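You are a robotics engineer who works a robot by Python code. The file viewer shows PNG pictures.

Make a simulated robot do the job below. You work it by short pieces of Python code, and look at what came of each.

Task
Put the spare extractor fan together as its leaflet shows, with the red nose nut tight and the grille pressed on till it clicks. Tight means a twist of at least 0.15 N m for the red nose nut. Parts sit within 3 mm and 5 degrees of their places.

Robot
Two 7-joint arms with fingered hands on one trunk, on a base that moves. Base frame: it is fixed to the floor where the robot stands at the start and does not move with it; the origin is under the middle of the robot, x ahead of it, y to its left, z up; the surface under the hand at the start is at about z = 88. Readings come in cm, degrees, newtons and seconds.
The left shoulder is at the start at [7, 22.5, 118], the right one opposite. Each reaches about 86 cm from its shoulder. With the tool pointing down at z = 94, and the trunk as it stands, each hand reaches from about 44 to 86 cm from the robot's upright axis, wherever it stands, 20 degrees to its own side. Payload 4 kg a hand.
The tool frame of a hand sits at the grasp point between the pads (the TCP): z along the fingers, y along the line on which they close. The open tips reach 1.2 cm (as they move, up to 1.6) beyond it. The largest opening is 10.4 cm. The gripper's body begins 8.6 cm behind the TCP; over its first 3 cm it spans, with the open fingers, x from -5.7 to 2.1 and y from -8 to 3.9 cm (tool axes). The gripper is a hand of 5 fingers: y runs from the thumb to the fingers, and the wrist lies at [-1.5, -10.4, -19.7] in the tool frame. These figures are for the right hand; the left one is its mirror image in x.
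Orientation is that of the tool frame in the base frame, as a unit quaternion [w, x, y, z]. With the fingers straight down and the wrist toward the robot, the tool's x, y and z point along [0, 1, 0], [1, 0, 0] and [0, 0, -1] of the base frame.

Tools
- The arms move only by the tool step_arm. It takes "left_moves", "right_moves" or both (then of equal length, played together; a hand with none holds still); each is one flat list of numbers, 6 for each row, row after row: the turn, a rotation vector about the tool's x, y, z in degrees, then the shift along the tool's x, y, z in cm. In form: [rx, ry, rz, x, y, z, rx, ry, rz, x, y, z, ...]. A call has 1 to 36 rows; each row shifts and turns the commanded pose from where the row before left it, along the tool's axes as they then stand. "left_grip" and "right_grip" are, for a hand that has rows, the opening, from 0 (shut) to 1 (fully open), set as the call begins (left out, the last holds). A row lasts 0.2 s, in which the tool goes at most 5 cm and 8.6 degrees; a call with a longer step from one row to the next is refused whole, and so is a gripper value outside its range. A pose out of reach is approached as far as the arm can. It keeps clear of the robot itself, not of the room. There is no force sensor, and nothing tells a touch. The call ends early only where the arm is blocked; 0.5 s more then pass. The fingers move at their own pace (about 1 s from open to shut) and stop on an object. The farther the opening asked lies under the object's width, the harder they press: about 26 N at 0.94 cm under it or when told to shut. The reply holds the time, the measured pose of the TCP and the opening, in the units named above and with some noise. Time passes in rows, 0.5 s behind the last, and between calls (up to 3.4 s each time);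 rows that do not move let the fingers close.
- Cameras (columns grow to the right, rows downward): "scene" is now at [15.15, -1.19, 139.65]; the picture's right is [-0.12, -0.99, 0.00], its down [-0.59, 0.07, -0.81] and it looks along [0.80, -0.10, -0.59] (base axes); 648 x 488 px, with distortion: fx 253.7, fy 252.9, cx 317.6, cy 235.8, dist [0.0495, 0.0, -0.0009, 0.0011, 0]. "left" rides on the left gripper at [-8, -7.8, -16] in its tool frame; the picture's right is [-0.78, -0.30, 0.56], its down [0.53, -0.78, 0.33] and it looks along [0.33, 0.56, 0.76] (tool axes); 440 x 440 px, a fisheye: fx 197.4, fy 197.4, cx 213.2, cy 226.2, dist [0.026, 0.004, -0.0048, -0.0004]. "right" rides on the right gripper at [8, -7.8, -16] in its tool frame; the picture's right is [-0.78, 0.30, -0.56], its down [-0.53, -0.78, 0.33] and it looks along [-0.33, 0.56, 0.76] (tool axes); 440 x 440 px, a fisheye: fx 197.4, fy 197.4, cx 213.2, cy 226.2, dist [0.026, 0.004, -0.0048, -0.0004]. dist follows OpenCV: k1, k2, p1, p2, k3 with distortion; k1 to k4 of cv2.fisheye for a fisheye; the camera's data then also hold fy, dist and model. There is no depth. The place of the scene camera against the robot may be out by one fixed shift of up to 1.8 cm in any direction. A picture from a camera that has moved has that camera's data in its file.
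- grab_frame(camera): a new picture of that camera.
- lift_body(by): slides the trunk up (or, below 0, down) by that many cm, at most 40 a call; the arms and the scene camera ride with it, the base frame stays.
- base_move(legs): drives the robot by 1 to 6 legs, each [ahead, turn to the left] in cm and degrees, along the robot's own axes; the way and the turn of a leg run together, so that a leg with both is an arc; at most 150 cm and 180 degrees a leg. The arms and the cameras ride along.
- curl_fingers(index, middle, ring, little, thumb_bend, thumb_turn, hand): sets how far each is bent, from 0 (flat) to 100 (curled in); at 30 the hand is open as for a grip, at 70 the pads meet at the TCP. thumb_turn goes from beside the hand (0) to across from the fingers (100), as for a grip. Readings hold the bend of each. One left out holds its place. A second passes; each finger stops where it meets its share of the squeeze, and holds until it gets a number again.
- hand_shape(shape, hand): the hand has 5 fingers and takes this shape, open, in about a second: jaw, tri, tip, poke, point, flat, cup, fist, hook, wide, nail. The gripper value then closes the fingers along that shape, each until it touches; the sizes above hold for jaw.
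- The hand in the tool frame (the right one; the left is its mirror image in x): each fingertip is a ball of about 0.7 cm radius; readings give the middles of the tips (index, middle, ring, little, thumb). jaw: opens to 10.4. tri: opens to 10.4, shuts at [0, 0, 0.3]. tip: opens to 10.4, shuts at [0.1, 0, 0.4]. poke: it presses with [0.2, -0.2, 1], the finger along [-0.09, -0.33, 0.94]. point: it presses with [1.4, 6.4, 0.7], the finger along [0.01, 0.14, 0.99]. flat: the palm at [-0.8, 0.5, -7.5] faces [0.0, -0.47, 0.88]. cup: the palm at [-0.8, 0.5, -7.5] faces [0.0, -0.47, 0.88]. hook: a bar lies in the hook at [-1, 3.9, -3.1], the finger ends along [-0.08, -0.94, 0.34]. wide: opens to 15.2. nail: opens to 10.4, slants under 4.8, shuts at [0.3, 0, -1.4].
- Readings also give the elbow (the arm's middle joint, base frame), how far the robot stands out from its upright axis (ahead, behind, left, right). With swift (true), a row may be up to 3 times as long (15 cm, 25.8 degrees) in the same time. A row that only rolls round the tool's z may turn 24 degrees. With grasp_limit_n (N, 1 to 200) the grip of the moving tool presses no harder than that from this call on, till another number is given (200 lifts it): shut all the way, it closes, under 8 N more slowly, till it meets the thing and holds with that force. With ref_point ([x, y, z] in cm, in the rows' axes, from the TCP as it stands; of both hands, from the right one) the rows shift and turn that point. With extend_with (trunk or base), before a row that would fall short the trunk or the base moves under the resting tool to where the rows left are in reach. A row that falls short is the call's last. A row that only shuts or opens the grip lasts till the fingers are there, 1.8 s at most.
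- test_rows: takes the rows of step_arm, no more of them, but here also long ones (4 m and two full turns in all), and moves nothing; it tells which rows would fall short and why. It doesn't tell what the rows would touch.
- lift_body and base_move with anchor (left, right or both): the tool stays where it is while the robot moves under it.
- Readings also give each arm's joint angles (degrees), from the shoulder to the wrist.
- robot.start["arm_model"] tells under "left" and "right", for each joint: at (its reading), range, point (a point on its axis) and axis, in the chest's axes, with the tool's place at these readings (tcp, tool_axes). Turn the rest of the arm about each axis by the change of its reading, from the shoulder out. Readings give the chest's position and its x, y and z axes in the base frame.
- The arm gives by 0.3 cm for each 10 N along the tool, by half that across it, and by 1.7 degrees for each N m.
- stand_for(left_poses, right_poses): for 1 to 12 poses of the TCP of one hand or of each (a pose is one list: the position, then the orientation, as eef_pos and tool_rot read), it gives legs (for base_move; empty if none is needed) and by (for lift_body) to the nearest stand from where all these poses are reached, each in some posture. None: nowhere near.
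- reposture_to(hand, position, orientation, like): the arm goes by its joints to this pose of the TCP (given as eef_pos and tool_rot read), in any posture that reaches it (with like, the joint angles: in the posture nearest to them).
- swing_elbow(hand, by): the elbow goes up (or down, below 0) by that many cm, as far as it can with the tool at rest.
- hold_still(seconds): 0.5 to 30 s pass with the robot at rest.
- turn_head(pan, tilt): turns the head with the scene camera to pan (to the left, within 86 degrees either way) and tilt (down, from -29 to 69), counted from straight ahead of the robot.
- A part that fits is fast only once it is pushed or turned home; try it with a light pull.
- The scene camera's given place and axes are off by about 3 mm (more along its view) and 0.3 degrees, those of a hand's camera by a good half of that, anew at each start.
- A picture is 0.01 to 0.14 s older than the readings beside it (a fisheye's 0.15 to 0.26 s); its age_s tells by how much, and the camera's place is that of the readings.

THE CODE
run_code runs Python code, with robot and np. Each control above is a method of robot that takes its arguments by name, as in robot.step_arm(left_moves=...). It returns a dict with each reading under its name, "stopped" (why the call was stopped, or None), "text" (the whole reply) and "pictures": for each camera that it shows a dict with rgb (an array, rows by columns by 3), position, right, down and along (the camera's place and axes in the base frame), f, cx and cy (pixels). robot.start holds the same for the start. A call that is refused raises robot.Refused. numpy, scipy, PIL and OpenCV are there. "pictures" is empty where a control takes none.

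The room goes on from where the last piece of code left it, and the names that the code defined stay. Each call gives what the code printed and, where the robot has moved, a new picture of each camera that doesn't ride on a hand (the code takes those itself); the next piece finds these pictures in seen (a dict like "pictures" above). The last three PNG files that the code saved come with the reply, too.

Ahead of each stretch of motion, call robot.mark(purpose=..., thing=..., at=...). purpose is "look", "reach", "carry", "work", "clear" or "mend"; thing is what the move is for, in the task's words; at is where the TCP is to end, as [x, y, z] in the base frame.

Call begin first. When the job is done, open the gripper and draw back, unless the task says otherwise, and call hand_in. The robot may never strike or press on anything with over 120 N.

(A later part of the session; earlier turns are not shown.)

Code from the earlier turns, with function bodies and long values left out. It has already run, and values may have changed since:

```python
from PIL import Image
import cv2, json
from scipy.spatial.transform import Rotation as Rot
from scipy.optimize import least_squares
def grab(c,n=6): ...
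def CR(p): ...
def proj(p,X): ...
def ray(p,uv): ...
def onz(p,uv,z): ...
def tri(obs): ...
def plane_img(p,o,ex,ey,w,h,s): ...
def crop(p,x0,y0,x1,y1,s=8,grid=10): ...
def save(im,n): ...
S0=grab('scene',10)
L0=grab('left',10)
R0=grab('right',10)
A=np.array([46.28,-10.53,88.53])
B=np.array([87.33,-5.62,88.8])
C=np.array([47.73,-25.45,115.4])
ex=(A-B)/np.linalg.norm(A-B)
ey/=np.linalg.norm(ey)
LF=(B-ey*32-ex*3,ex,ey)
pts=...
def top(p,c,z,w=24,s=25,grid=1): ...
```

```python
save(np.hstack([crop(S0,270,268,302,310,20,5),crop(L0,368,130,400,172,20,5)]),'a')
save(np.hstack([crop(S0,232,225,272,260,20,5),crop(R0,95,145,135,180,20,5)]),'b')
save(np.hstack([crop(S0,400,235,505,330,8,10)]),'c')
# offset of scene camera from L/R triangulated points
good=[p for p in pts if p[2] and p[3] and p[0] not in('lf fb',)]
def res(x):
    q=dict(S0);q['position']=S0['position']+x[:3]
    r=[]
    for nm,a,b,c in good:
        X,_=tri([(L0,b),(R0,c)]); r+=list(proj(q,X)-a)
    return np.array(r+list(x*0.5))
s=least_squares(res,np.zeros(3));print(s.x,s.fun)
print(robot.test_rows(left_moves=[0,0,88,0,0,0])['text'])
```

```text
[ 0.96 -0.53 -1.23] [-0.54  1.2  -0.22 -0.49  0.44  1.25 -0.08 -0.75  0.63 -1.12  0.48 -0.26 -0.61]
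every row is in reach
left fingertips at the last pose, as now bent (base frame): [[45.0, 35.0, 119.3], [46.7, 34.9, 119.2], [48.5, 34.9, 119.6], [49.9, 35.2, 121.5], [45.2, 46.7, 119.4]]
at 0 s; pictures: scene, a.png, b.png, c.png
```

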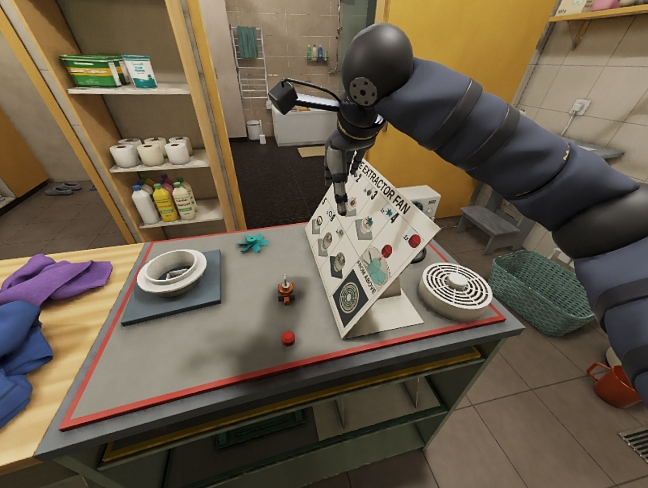

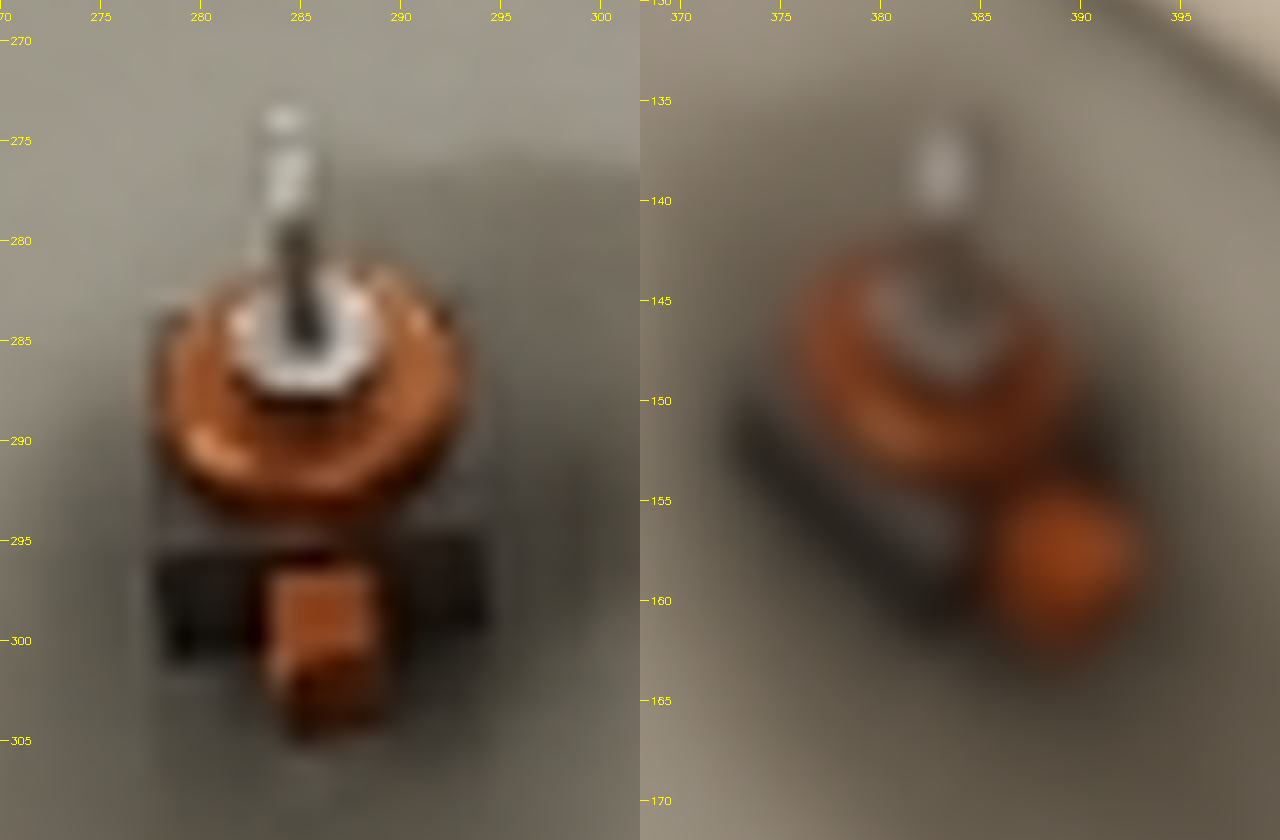

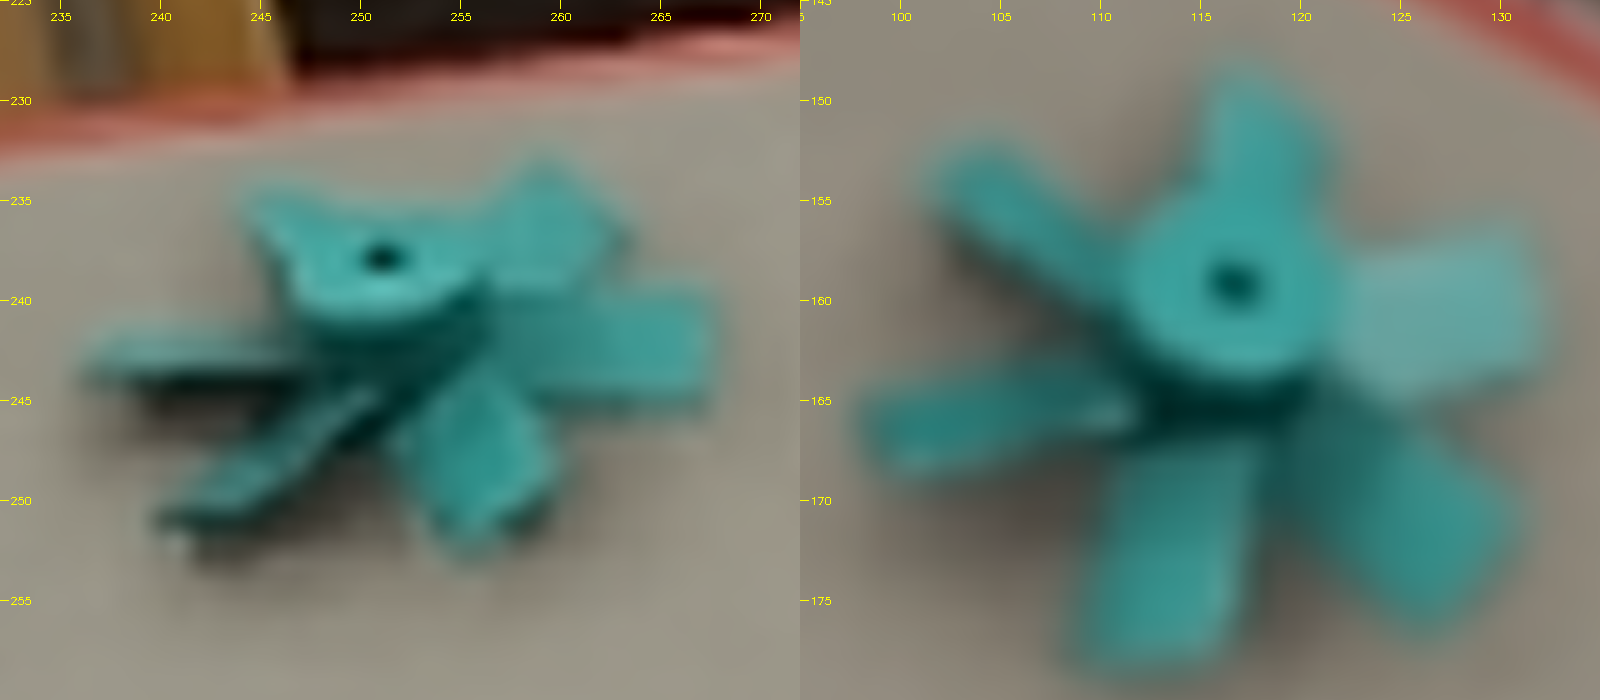

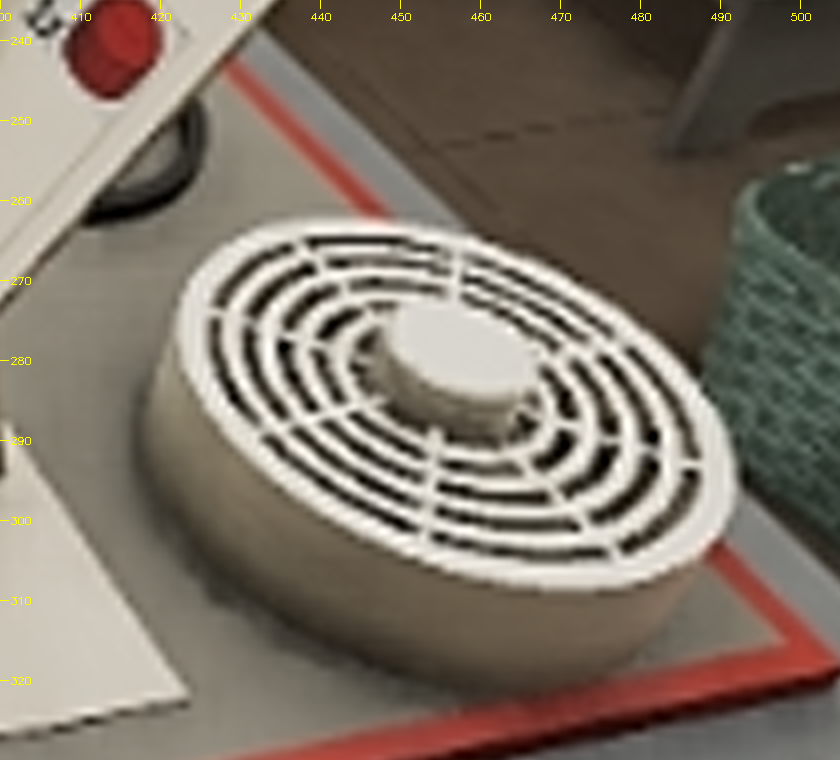

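```python
def q2R(q): return Rot.from_quat([q[1],q[2],q[3],q[0]]).as_matrix()
def R2q(R):
    q=Rot.from_matrix(R).as_quat(); return [q[3],q[0],q[1],q[2]]
def Rz(a): return Rot.from_euler('z',a,degrees=True).as_matrix()
R_DOWN=np.array([[0,1,0],[1,0,0],[0,0,-1.]])
def Rpsi(psi,tilt=0,roll=0):
    return Rz(psi)@R_DOWN@Rot.from_rotvec([tilt,roll,0],degrees=True).as_matrix()
def psi_of(R): return np.degrees(np.arctan2(R[1,1],R[0,1]))
CMD={h:(np.array(robot.start[h+'_eef_pos'],float),Rpsi(0)) for h in('left','right')}
LAST=dict(robot.start)
def densify(start,wps,rad=3.0):
    # polyline through waypoints with rounded corners -> dense list of poses
    P=[start]+[(np.array(p,float),R) for p,R in wps]
    rv=[np.zeros(3)]
    segs=[]
    for (p0,R0_),(p1,R1_) in zip(P[:-1],P[1:]):
        w=Rot.from_matrix(R0_.T@R1_).as_rotvec(); segs.append((p0,R0_,p1-p0,w))
    def at(i,t):
        p0,R0_,d,w=segs[i]; return p0+d*t,R0_@Rot.from_rotvec(w*t).as_matrix()
    out=[]
    cut=[[0,1] for s in segs]
    for i in range(len(segs)-1):
        l0=np.linalg.norm(segs[i][2]);l1=np.linalg.norm(segs[i+1][2])
        if rad>0 and l0>1e-3 and l1>1e-3:
            cut[i][1]=1-min(rad/l0,.45);cut[i+1][0]=min(rad/l1,.45)
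    for i in range(len(segs)):
        for t in np.linspace(cut[i][0],cut[i][1],60): out.append(at(i,t))
        if i<len(segs)-1 and cut[i][1]<1:
            for t in np.linspace(0,1,30)[1:-1]:
                a=at(i,cut[i][1]+(1-cut[i][1])*t);b=at(i+1,cut[i+1][0]*t)
                out.append((a[0]*(1-t)+b[0]*t,a[1]@Rot.from_rotvec(Rot.from_matrix(a[1].T@b[1]).as_rotvec()*t).as_matrix()))
    return out
def plan(start,wps,v=4.2,w=7.6,rad=3.0,n=None,ease=True):
    D=densify(start,wps,rad)
    s=[0]
    for a,b in zip(D[:-1],D[1:]):
        s.append(s[-1]+max(np.linalg.norm(b[0]-a[0])/v,np.degrees(Rot.from_matrix(a[1].T@b[1]).magnitude())/w,1e-9))
    s=np.array(s);T=s[-1]
    def prof(m):
        k=np.ones(m)
        if ease and m>=4: k[0]=.45;k[-1]=.35;k[-2]=.75
        return k
    if n is None:
        n=1
        while prof(n).sum()<T-1e-6: n+=1
    k=prof(n);u=np.cumsum(k)/k.sum()*T
    out=[]
    for x in u:
        j=min(max(np.searchsorted(s,x),1),len(s)-1);t=np.clip((x-s[j-1])/(s[j]-s[j-1]),0,1)
        a,b=D[j-1],D[j]
        out.append((a[0]*(1-t)+b[0]*t,a[1]@Rot.from_rotvec(Rot.from_matrix(a[1].T@b[1]).as_rotvec()*t).as_matrix()))
    return out
def rows_of(start,poses):
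    r=[];p,R=start
    for q,Q in poses:
        r+=list(np.degrees(Rot.from_matrix(R.T@Q).as_rotvec()))+list(R.T@(q-p));p,R=q,Q
    return [float(round(x,5)) for x in r]
def meas(h,r=None):
    r=r or LAST; return np.array(r[h+'_eef_pos'],float),q2R(r[h+'_tool_rot'])
def report(r,hs=('left','right')):
    global LAST; LAST.update({k:v for k,v in r.items() if k!='pictures'})
    print('t',r['time'],'stopped',r['stopped'],'base',r['robot x, y, heading'],'chest',r['chest position'])
    for h in hs:
        p,R=meas(h,r);e=np.degrees(Rot.from_matrix(R@CMD[h][1].T).as_rotvec())
        print(h,p,'psi %.1f'%psi_of(R),'err',p-CMD[h][0],'rot err',e,'open',r[h+'_opening'],'bend',r[h+'_bend'],'\n   q',r[h+'_joint angles'],'elbow',r[h+'_elbow'])
def go(left=None,right=None,lg=None,rg=None,pre=0,post=0,test=False,v=4.2,w=7.6,rad=3.0,ease=True,**kw):
    W={h:x for h,x in(('left',left),('right',right)) if x is not None}
    n=max(len(plan(CMD[h],x,v,w,rad,ease=ease)) for h,x in W.items())
    PL={h:[CMD[h]]*pre+plan(CMD[h],x,v,w,rad,n,ease) for h,x in W.items()}
    for h in PL: PL[h]+= [PL[h][-1]]*post
    a={h+'_moves':rows_of(CMD[h],PL[h]) for h in PL}
    if test:
        t=robot.test_rows(**a)['text'];print(n,'rows:',t);return
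    if lg is not None:a['left_grip']=lg
    if rg is not None:a['right_grip']=rg
    r=robot.step_arm(**a,**kw)
    for h in PL: CMD[h]=PL[h][-1]
    report(r,list(PL))
    if r['stopped']: print(r['text'])
    return r
def grip(h,g,n=1,**kw):
    r=robot.step_arm(**{h+'_moves':[0.]*6*n,h+'_grip':g},**kw);report(r,[h]);return r
def test(h,wps):
    P=[];s=CMD[h]
    print(robot.test_rows(**{h+'_moves':rows_of(s,[(np.array(p,float),R) for p,R in wps])})['text'])
test('left',[((59.7,1.3,103),Rpsi(-88)),((59.7,1.3,91),Rpsi(-88)),((59.7,1.3,103),Rpsi(-88)),((67.3,28.4,105),Rpsi(10.5)),((67.3,28.4,92),Rpsi(10.5))])
test('right',[((58,-12,123),Rpsi(0)),((58,-38,123),Rpsi(0)),((70,-38,110),Rpsi(0)),((70,-38,90),Rpsi(0))])
S0c=dict(S0);S0c['position']=S0['position']+np.array([.96,-.53,-1.23])
for uv in [(278.3,301.3),(294.5,299.7)]: print('bottom',onz(S0c,uv,88))
X=onz(S0c,(278.3,301.3),88)
for z in (89,89.5,90,90.5): print(z,proj(S0c,[X[0],X[1],z]))
print(onz(R0,(101.4,251),91),onz(R0,(101.5,250.3),92), tri([(S0c,(284.2,273.7)),(L0,(383,137.3))]), tri([(S0c,(285.2,284.7)),(L0,(382.8,145.5)),(R0,(101.5,250.3))]))
```

```text
every row is in reach
left fingertips at the last pose, as now bent (base frame): [[73.1, 28.8, 91.7], [72.9, 30.5, 91.6], [72.7, 32.2, 92.0], [72.2, 33.6, 93.9], [61.5, 27.3, 91.8]]
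every row is in reach
right fingertips at the last pose, as now bent (base frame): [[75.8, -37.3, 89.7], [75.9, -39.0, 89.6], [75.9, -40.7, 90.0], [75.7, -42.2, 91.9], [64.1, -37.9, 89.8]]
bottom [58.4   3.07 88.  ]
bottom [58.42 -0.94 88.  ]
89 [277.94 298.63]
89.5 [277.75 297.27]
90 [277.57 295.91]
90.5 [277.38 294.53]
[60.09  1.12 91.  ] [60.    1.11 92.  ] (array([60.16,  1.08, 95.39]), [[-0.2, 0.5], [-0.1, -0.5]]) (array([59.89,  1.04, 92.23]), [[0.0, -0.4], [-0.1, 0.3], [0.1, 0.4]])
at 0 s; pictures: scene
```

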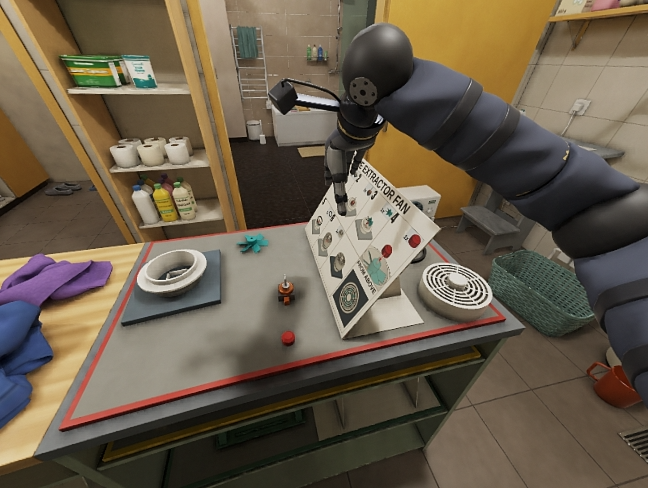

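```python
robot.mark(purpose='reach',thing='motor',at=[60,1.1,101])
r=robot.hand_shape(shape='tri',hand='left');report(r,['left']);print(r['left_fingertips'])
r=go(left=[((52,22,114),Rpsi(-42)),((60,1.1,101),Rpsi(-88))],right=[((58.5,-15,122),Rpsi(0)),((60,-39,122),Rpsi(0))],lg=0.55,rad=8)
print(r['left_fingertips'])
S1=grab('scene');L1=grab('left');R1=grab('right')
save(crop(L1,0,0,440,440,2.4,20),'a');save(crop(R1,0,0,440,440,2.4,20),'b');save(crop(S1,200,130,460,360,4.5,20),'c')
```

```text
t 0.9 stopped None base [0.08, 0.01, 0.2] chest [0.07, 0.04, 118.01]
left [ 45.39  40.8  119.58] psi 0.0 err [-0.02  0.    0.01] rot err [-0.08 -0.08  0.  ] open 10.21 bend [31.0, 30.0, 93.0, 92.0, 30.0, 97.0] 
   q [66.7, 68.7, -16.2, 109.2, 76.7, -109.8, 25.3] elbow [19.01, 52.91, 114.84]
[[-0.9, 5.88, 0.26], [0.9, 5.94, 0.39], [2.55, -0.71, -5.14], [3.63, -0.79, -5.49], [-0.02, -5.91, 0.18]]
t 4.2 stopped None base [0.08, 0.01, 0.2] chest [-0.02, -0.06, 117.86]
left [ 60.05   1.06 100.95] psi -88.1 err [ 0.05 -0.04 -0.05] rot err [ 0.11  0.   -0.05] open 5.64 bend [48.0, 48.0, 95.0, 96.0, 49.0, 100.0] 
   q [71.3, 13.1, -47.9, 67.8, 82.4, -88.5, -42.4] elbow [38.07, 28.34, 109.0]
right [ 60.06 -38.93 121.9 ] psi 0.0 err [ 0.06  0.07 -0.1 ] rot err [0.16 0.   0.  ] open 10.35 bend [30.0, 30.0, 30.0, 30.0, 30.0, 97.0] 
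   q [99.2, 55.2, -58.6, 79.0, -106.7, 94.6, -161.2] elbow [26.56, -48.6, 122.29]
[[-0.95, 3.56, 0.37], [0.85, 3.65, 0.39], [2.55, -0.74, -5.51], [3.7, -0.75, -6.22], [0.0, -3.57, 0.2]]
at 4 s; pictures: scene, a.png, b.png, c.png
```

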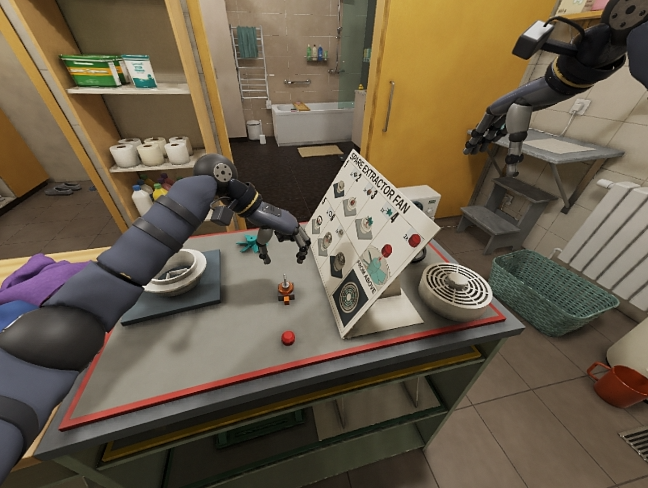

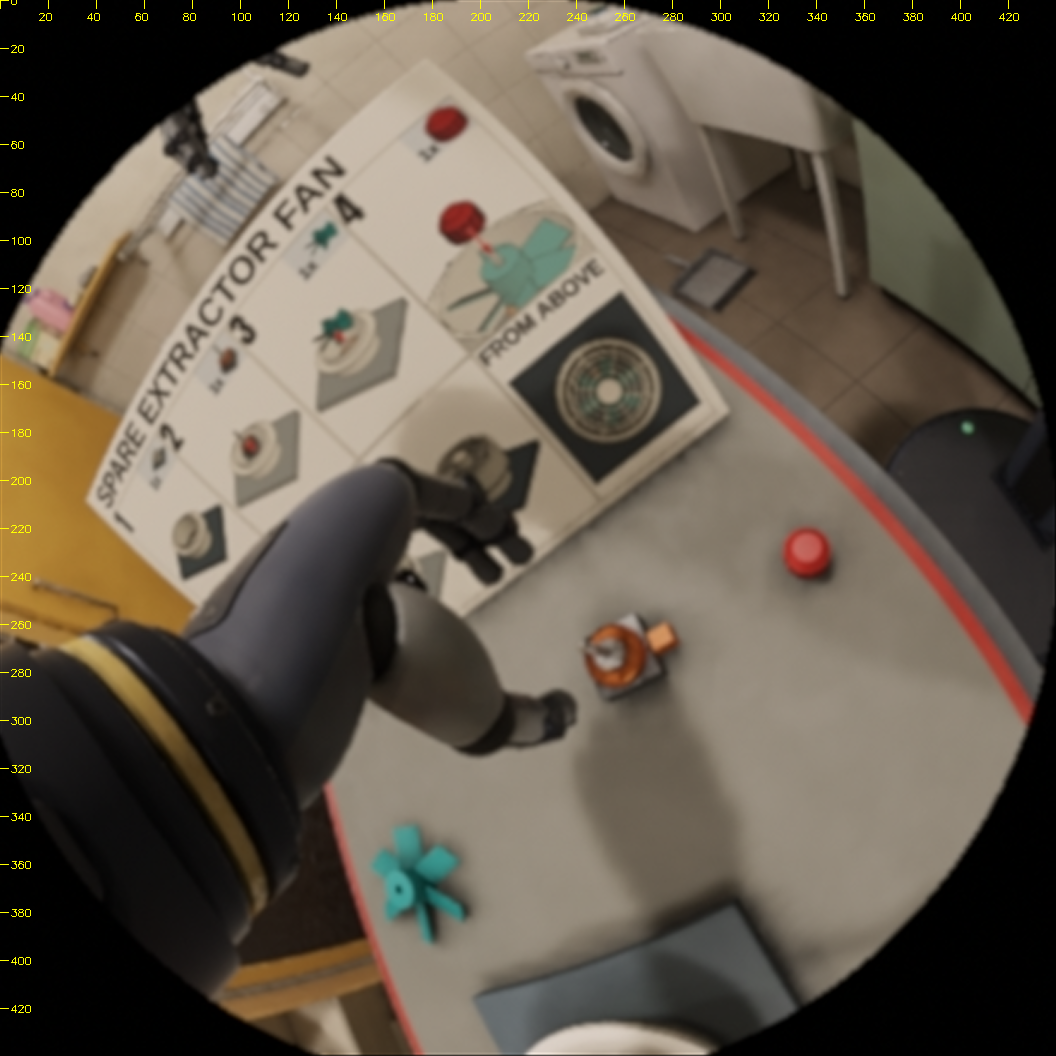

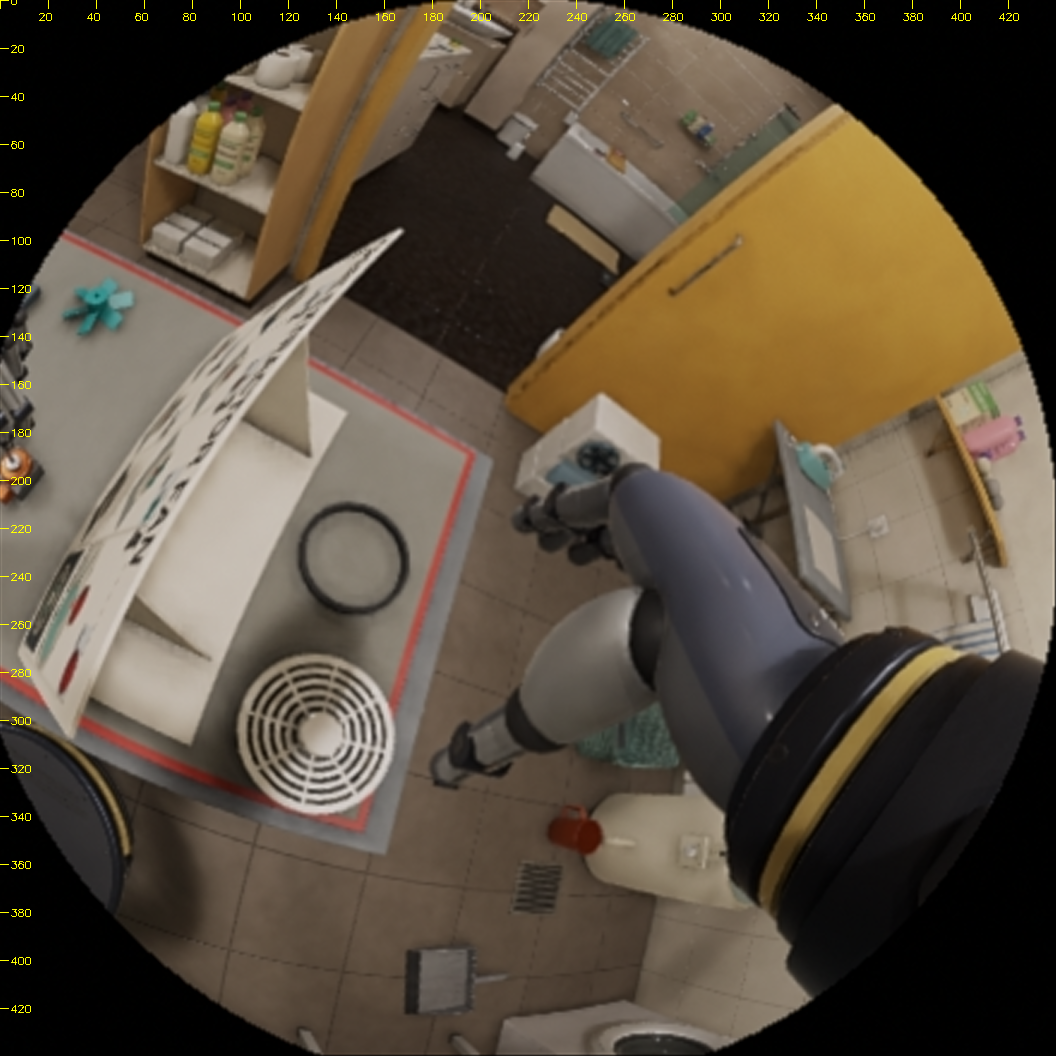

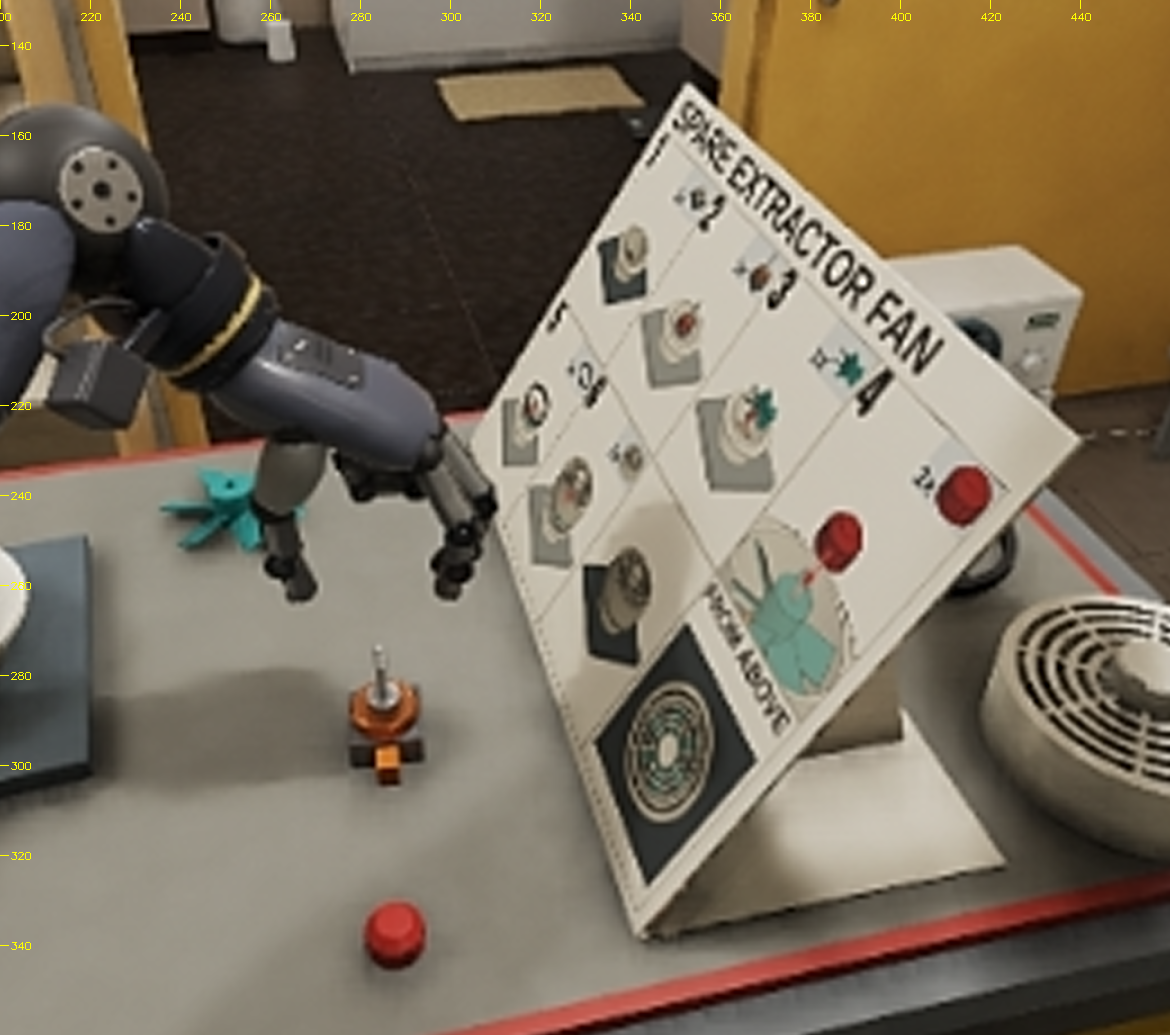

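```python
L1=grab('left',16);S1=grab('scene',10)
def sharpen(im,s=1.2,a=1.2):
    f=im.astype(np.float32);return np.clip(f+a*(f-cv2.GaussianBlur(f,(0,0),s)),0,255).astype(np.uint8)
def sp(p,s=1.2,a=1.3):
    q=dict(p);q['rgb']=sharpen(p['rgb'],s,a);return q
save(plane_img(sp(L1),*LF,47,34,30),'a')
save(np.hstack([crop(sp(L1),235,248,290,300,14,5),crop(S1,268,266,304,310,728/44,5)[:728]]),'b')
S1c=dict(S1);S1c['position']=S1['position']+np.array([.96,-.53,-1.23])
p,R=meas('left')
im=plane_img(S1c,[60,16,118],[0,-1,0],[0,0,-1],26,32,30)
for k in range(-8,16,2): x=int((16-k)*30);cv2.line(im,(x,0),(x,960),(255,255,0),1);cv2.putText(im,str(k),(x+2,12),0,.4,(255,255,0),1)
for k in range(88,118,2): y=int((118-k)*30);cv2.line(im,(0,y),(780,y),(255,255,0),1);cv2.putText(im,str(k),(2,y-2),0,.4,(255,255,0),1)
save(im,'c')
```

```text
at 4 s; pictures: a.png, b.png, c.png
```

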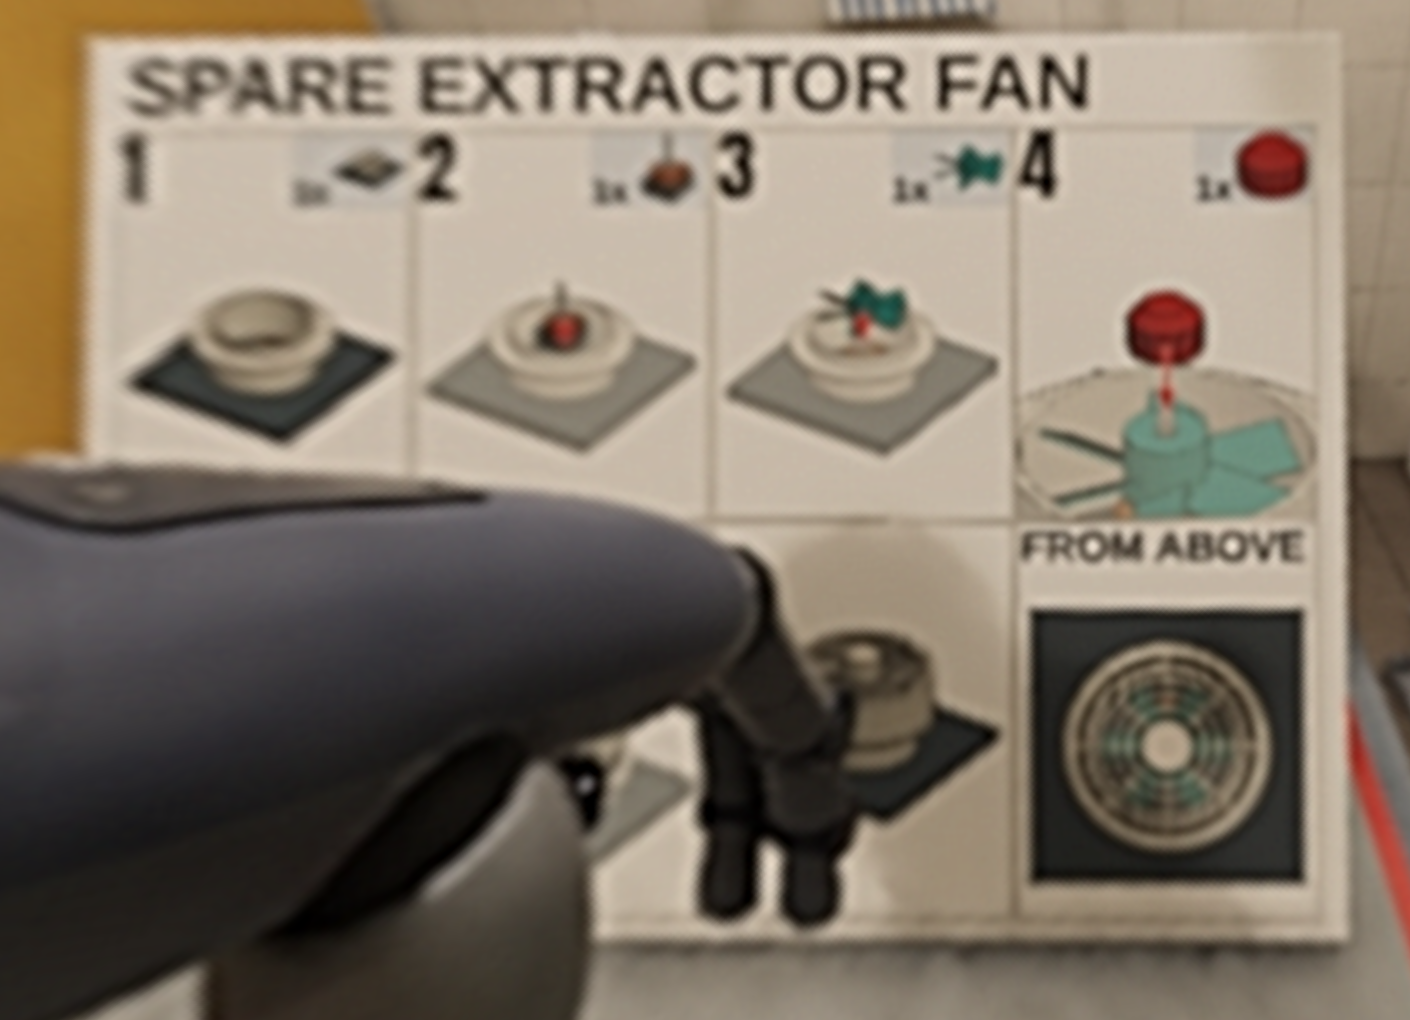

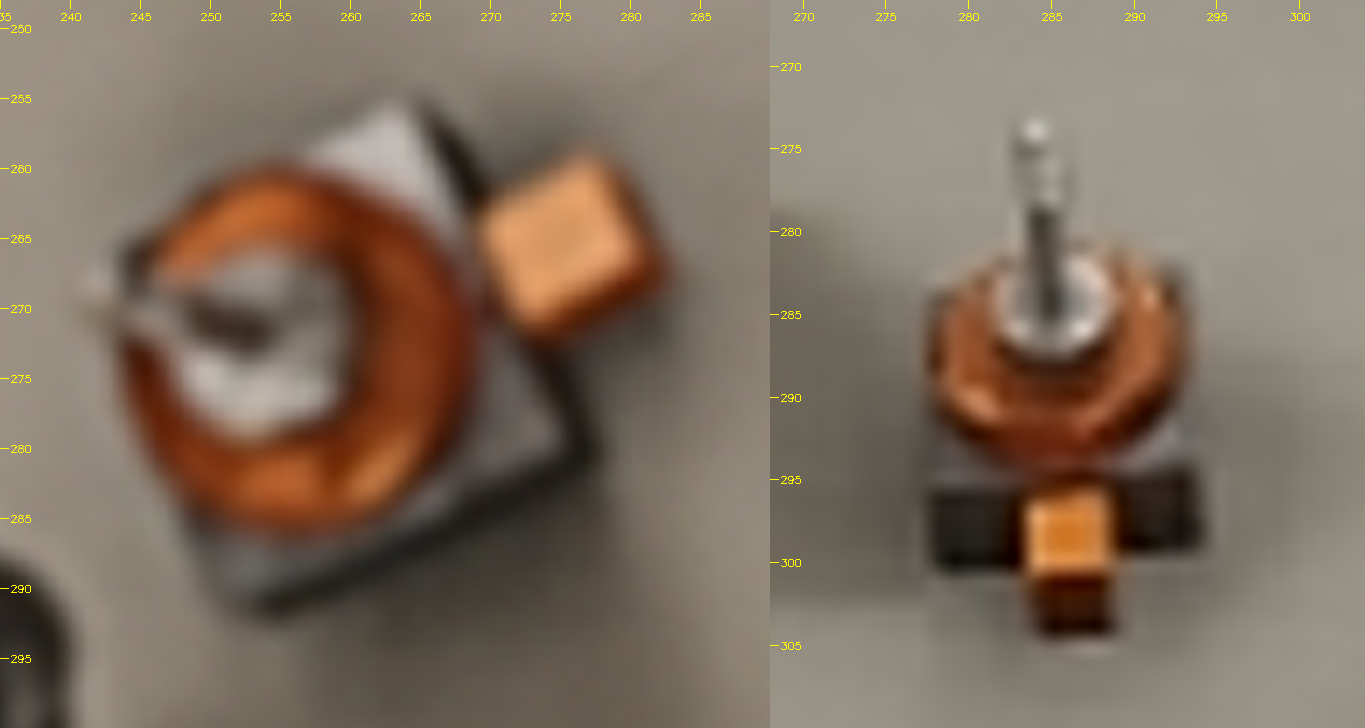

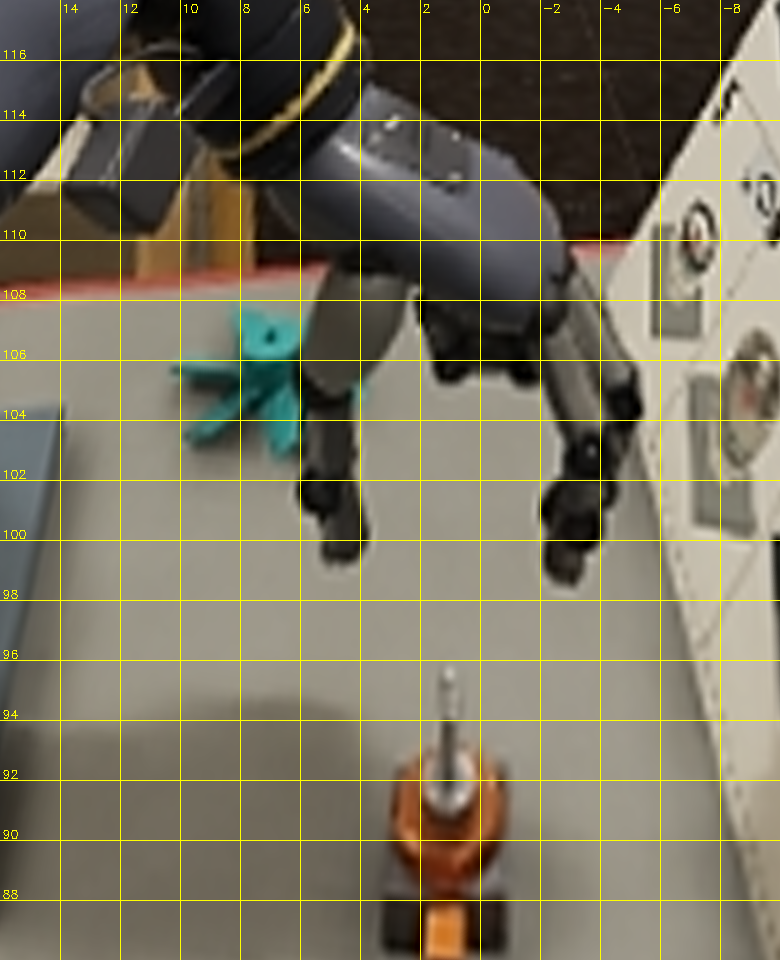

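```python
print('tip',tri([(S1c,(284.0,273.8)),(L0,(383,137.3)),(L1,(242.3,268.8))]))
print('shaft base',tri([(S1c,(285.0,284.6)),(L0,(382.8,145.5)),(R0,(101.5,250.3)),(L1,(253.3,271.8))]))
print('NL',tri([(S1c,(277.5,295.3)),(L1,(275.3,280.3))]));print('NR',tri([(S1c,(294,294.3)),(L1,(263.5,255.3))]))
print('key',tri([(S1c,(286.1,298.1)),(L1,(274.8,265.6)),(R0,(94.7,263.7)),(L0,(389.3,157.5))]))
print('nut',tri([(S1c,(287.7,335.3)),(L1,(336.3,228.5))]))
print('imp',tri([(S0c,(251.1,237.9)),(L1,(166.3,370.5)),(R0,(116.7,159.2)),(R1,(40.7,123.7))]))
print('plate NR',tri([(S0c,(220.2,298.7)),(L0,(341.8,185.3)),(R0,(41.6,216.0)),(L1,(307,376))]))
def circ(c,r,n=60): 
    t=np.linspace(0,2*np.pi,n);return np.array(c,float)+np.stack([r*np.cos(t),r*np.sin(t),0*t],1)
def poly(P,n=8):
    P=np.array(P,float);return np.vstack([np.linspace(a,b,n) for a,b in zip(P[:-1],P[1:])])
def rect(x0,x1,y0,y1,z): return poly([[x0,y0,z],[x1,y0,z],[x1,y1,z],[x0,y1,z],[x0,y0,z]])
def place(curves,c,yaw=0,R=None):
    R=Rz(yaw) if R is None else R
    return [np.array(c,float)+k@R.T for k in curves]
def over(p,curves,size=600,margin=8,box=None,col=(0,255,0),sh=True):
    U=[proj(p,k) for k in curves];A=np.vstack(U)
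    if box is None:
        c=(A.min(0)+A.max(0))/2;h=(A.max(0)-A.min(0)).max()/2+margin
    else: c=np.array(box[:2]);h=box[2]
    s=size/(2*h);x0,y0=c-h
    im=crop(sp(p,1.2,1.0) if sh else p,x0,y0,x0+2*h+1/s,y0+2*h+1/s,s,10 if h>25 else 5)[:size,:size].copy()
    for u in U: cv2.polylines(im,[np.round((u-[x0,y0])*s*16).astype(np.int32)],False,col,1,cv2.LINE_AA,4)
    return im
MOTOR=[rect(-2,2,-2,2,0),rect(-2,2,-2,2,1.8),rect(2,3.3,-.6,.6,1.6),circ([0,0,3.1],1.8),circ([0,0,3.9],.85),poly([[0,0,3.9],[0,0,7.2]])]
M=place(MOTOR,[60.1,1.08,88.3],180)
save(np.hstack([over(p,M,520) for p in (L1,S1c,R0)]),'a')
save(np.hstack([crop(sp(L1),315,210,355,250,15,5),crop(sp(L1),148,340,198,395,600/55,5)[:600]]),'b')
save(np.hstack([plane_img(sp(p),LF[0]+LF[1]*33.5+LF[2]*19.5,LF[1],LF[2],11,11,48) for p in (L1,S1,R0)]),'c')
```

```text
tip (array([59.94,  0.98, 95.49]), [[0.3, 0.5], [0.8, -0.5], [-0.3, 2.6]])
shaft base (array([59.78,  0.97, 92.33]), [[0.3, -0.5], [0.4, 0.2], [0.1, 0.9], [-0.2, 2.2]])
NL (array([57.54,  2.89, 91.15]), [[0.2, -0.1], [0.3, 0.3]])
NR (array([57.68, -1.09, 90.9 ]), [[0.5, -0.4], [0.9, 0.6]])
key (array([57.09,  0.95, 90.33]), [[0.1, 0.1], [-0.0, 1.7], [0.2, 0.5], [0.4, -0.3]])
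nut (array([47.1 ,  0.7 , 90.65]), [[0.4, -0.3], [0.6, 0.4]])
imp (array([81.5 , 11.23, 91.26]), [[0.2, 0.2], [-0.0, 0.8], [0.5, 0.3], [-0.2, -0.2]])
plate NR (array([58.85, 16.68, 90.1 ]), [[-0.4, 1.0], [0.4, -0.6], [-0.4, 1.0], [-2.6, 1.8]])
at 4 s; pictures: a.png, b.png, c.png
```

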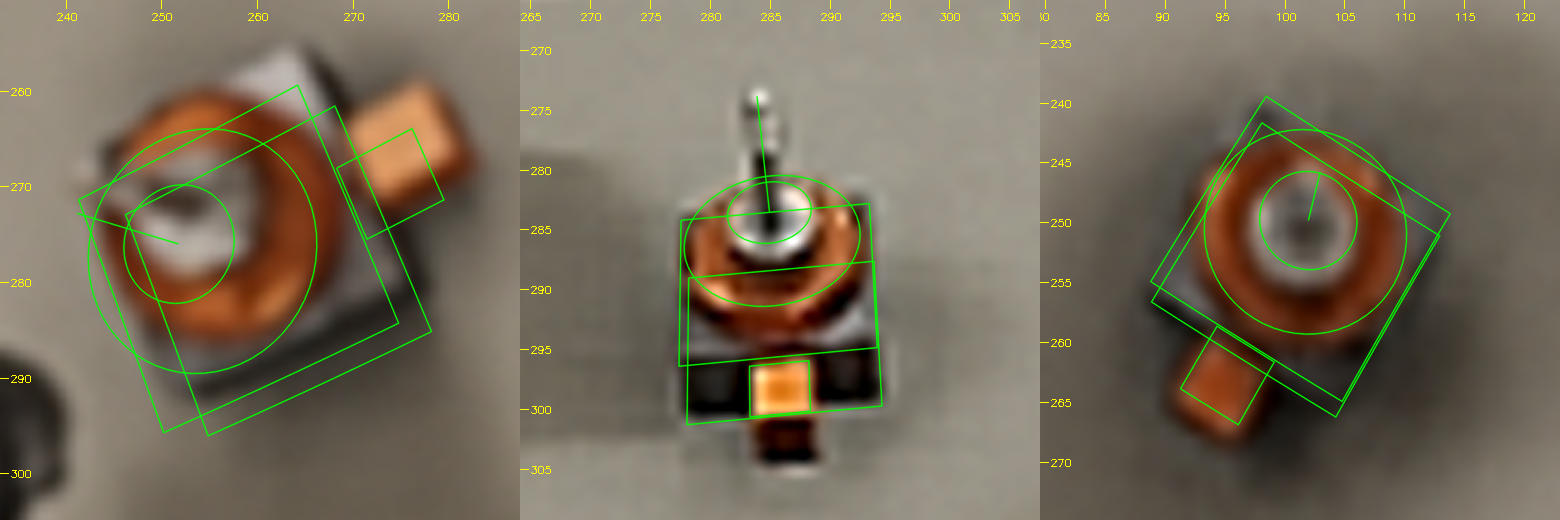

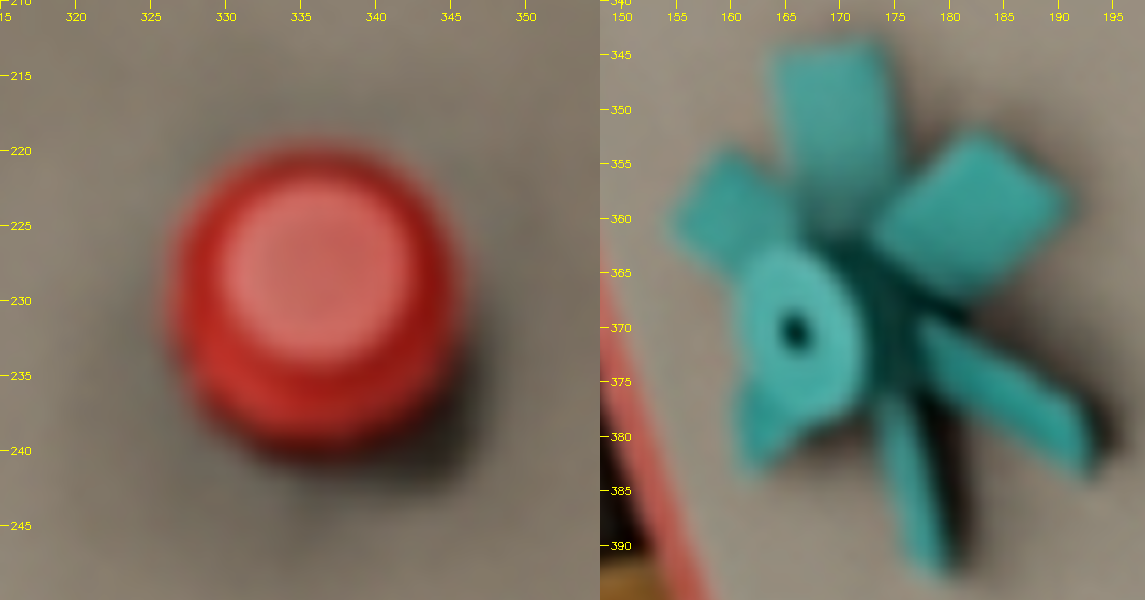

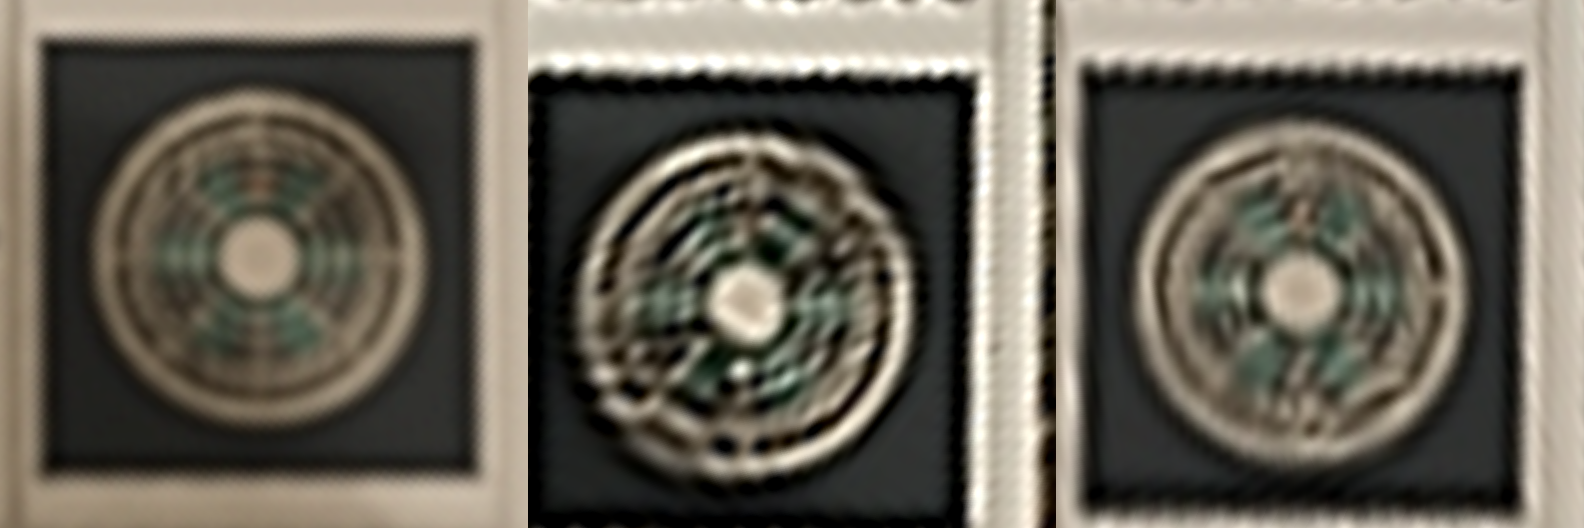

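```python
VIEWS={'S0':S0,'L0':L0,'R0':R0,'S1':S1,'L1':L1,'R1':R1}
CAL={'S':np.array([0,0,0,0,0,0.]),'L':np.zeros(6),'R':np.zeros(6)}
CAL['S'][:3]=CR(S0)@np.array([.96,-.53,-1.23])
def cor(p,k,x=None,e=None):
    x=CAL[k] if x is None else x
    if e is not None: x=x+e
    M=CR(p);q=dict(p);q['position']=p['position']+M.T@x[:3]
    M2=Rot.from_rotvec(x[3:],degrees=True).as_matrix().T@M
    q['right'],q['down'],q['along']=M2;return q
def V(n): return cor(VIEWS[n],n[0],e=EPS.get(n))
EPS={}
def gray(im): 
    return im.astype(np.float32)
def match(ref,oth,X,e1,e2,hw=2.0,sr=1.0,s=12):
    # returns uv in 'oth' of the plane point that ref sees at X
    a=plane_img(ref,X-e1*hw-e2*hw,e1,e2,2*hw+1/s,2*hw+1/s,s);H=hw+sr
    b=plane_img(oth,X-e1*H-e2*H,e1,e2,2*H+1/s,2*H+1/s,s)
    a=cv2.GaussianBlur(gray(a),(0,0),2.5);b=cv2.GaussianBlur(gray(b),(0,0),2.5)
    if a.mean(2).std()<8: return None
    c=cv2.matchTemplate(b,a,cv2.TM_CCOEFF_NORMED);j,i=np.unravel_index(c.argmax(),c.shape)
    if min(i,j)<1 or i>=c.shape[1]-1 or j>=c.shape[0]-1 or c[j,i]<0.88: return None
    dx=.5*(c[j,i-1]-c[j,i+1])/(c[j,i-1]-2*c[j,i]+c[j,i+1]);dy=.5*(c[j-1,i]-c[j+1,i])/(c[j-1,i]-2*c[j,i]+c[j+1,i])
    return proj(oth,X+e1*((i+dx)/s-sr)+e2*((j+dy)/s-sr)),c[j,i]
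OBS={}
def addpatch(name,X,e1,e2,ref,oths,**kw):
    X=np.array(X,float);o={ref:proj(V(ref),X)}
    for n in oths:
        u=proj(V(n),X);p=VIEWS[n]
        if not(5<u[0]<p['rgb'].shape[1]-5 and 5<u[1]<p['rgb'].shape[0]-5):continue
        m=match(V(ref),V(n),X,np.array(e1,float),np.array(e2,float),**kw)
        if m:o[n]=m[0]
    if len(o)>1: OBS[name]=o
    return list(o)
# leaflet features (picked in the rectified L1 picture, 30 px/cm)
for i,(u,v) in enumerate([(1030,610),(1303,610),(1033,880),(1303,880),(1167,745),(1165,325),(1272,165),(1040,170),(975,168),(737,165),(668,175),(438,168),(368,168),(135,170),(870,305),(563,330),(280,430),(140,380),(388,355),(985,735),(1060,85),(880,85),(450,85),(160,85),(1050,548),(1280,548),(1270,450)]):
    X=LF[0]+LF[1]*u/30+LF[2]*v/30
    print(i,addpatch('lf%d'%i,X,LF[1],LF[2],'L1',['S0','S1','R0','L0'],hw=1.8,sr=1.6),end='; ')
print()
E1,E2=[0,-1,0],[-1,0,0]
for nm,ref,uv,z in [('tFL','L0',(225.5,176.5),88.4),('tNL','L0',(321,307),88.4),('tNR','R1',(150.3,344.5),88.4),('tFR','R1',(196.5,189.5),88.4),('pNR','L1',(307,376),89.5),('pFR','L1',(198,415.5),89.5),('pNL','L0',(286,239),89.5),('foot1','R1',(79.5,310),88.6),('foot2','R1',(144,171.5),88.6)]:
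    X=onz(V(ref),uv,z);print(nm,X,addpatch(nm,X,E1,E2,ref,[n for n in VIEWS if n!=ref],hw=1.8,sr=1.5))
```

```text
0 ['L1', 'S0', 'S1', 'R0']; 1 ['L1', 'S0', 'S1', 'R0']; 2 ['L1', 'S0', 'S1', 'R0', 'L0']; 3 ['L1', 'S0', 'S1', 'R0']; 4 ['L1', 'S0', 'S1', 'R0']; 5 ['L1', 'S0', 'S1', 'R0']; 6 ['L1', 'S0', 'S1', 'R0']; 7 ['L1', 'S0', 'S1']; 8 ['L1', 'S0', 'S1']; 9 ['L1', 'S0', 'S1']; 10 ['L1', 'S0', 'S1']; 11 ['L1', 'S0', 'S1']; 12 ['L1', 'S1']; 13 ['L1', 'R0']; 14 ['L1', 'S0', 'S1']; 15 ['L1', 'S0', 'S1']; 16 ['L1', 'S1', 'R0']; 17 ['L1', 'S1', 'R0', 'L0']; 18 ['L1', 'S1']; 19 ['L1', 'S0', 'S1', 'R0']; 20 ['L1', 'S0', 'S1']; 21 ['L1', 'S0', 'S1']; 22 ['L1', 'S0', 'S1']; 23 ['L1', 'R0']; 24 ['L1', 'S0', 'S1', 'R0']; 25 ['L1', 'S0', 'S1', 'R0']; 26 ['L1', 'S0', 'S1', 'R0']; 
tFL [86.23 42.56 88.4 ] ['L0']
tNL [37.26 36.27 88.4 ] ['L0']
tNR [ 48.13 -48.14  88.4 ] ['R1']
tFR [ 97.09 -41.85  88.4 ] ['R1']
pNR [58.6  16.74 89.5 ] ['L1', 'R0']
pFR [78.66 20.69 89.5 ] ['L1', 'S0', 'L0', 'R0', 'S1', 'R1']
pNL [55.4  36.08 89.5 ] ['L0']
foot1 [ 48.37 -29.41  88.6 ] ['R1', 'S0', 'S1']
foot2 [ 90.41 -24.33  88.6 ] ['R1']
at 4 s; pictures: none, as the robot has not moved
```

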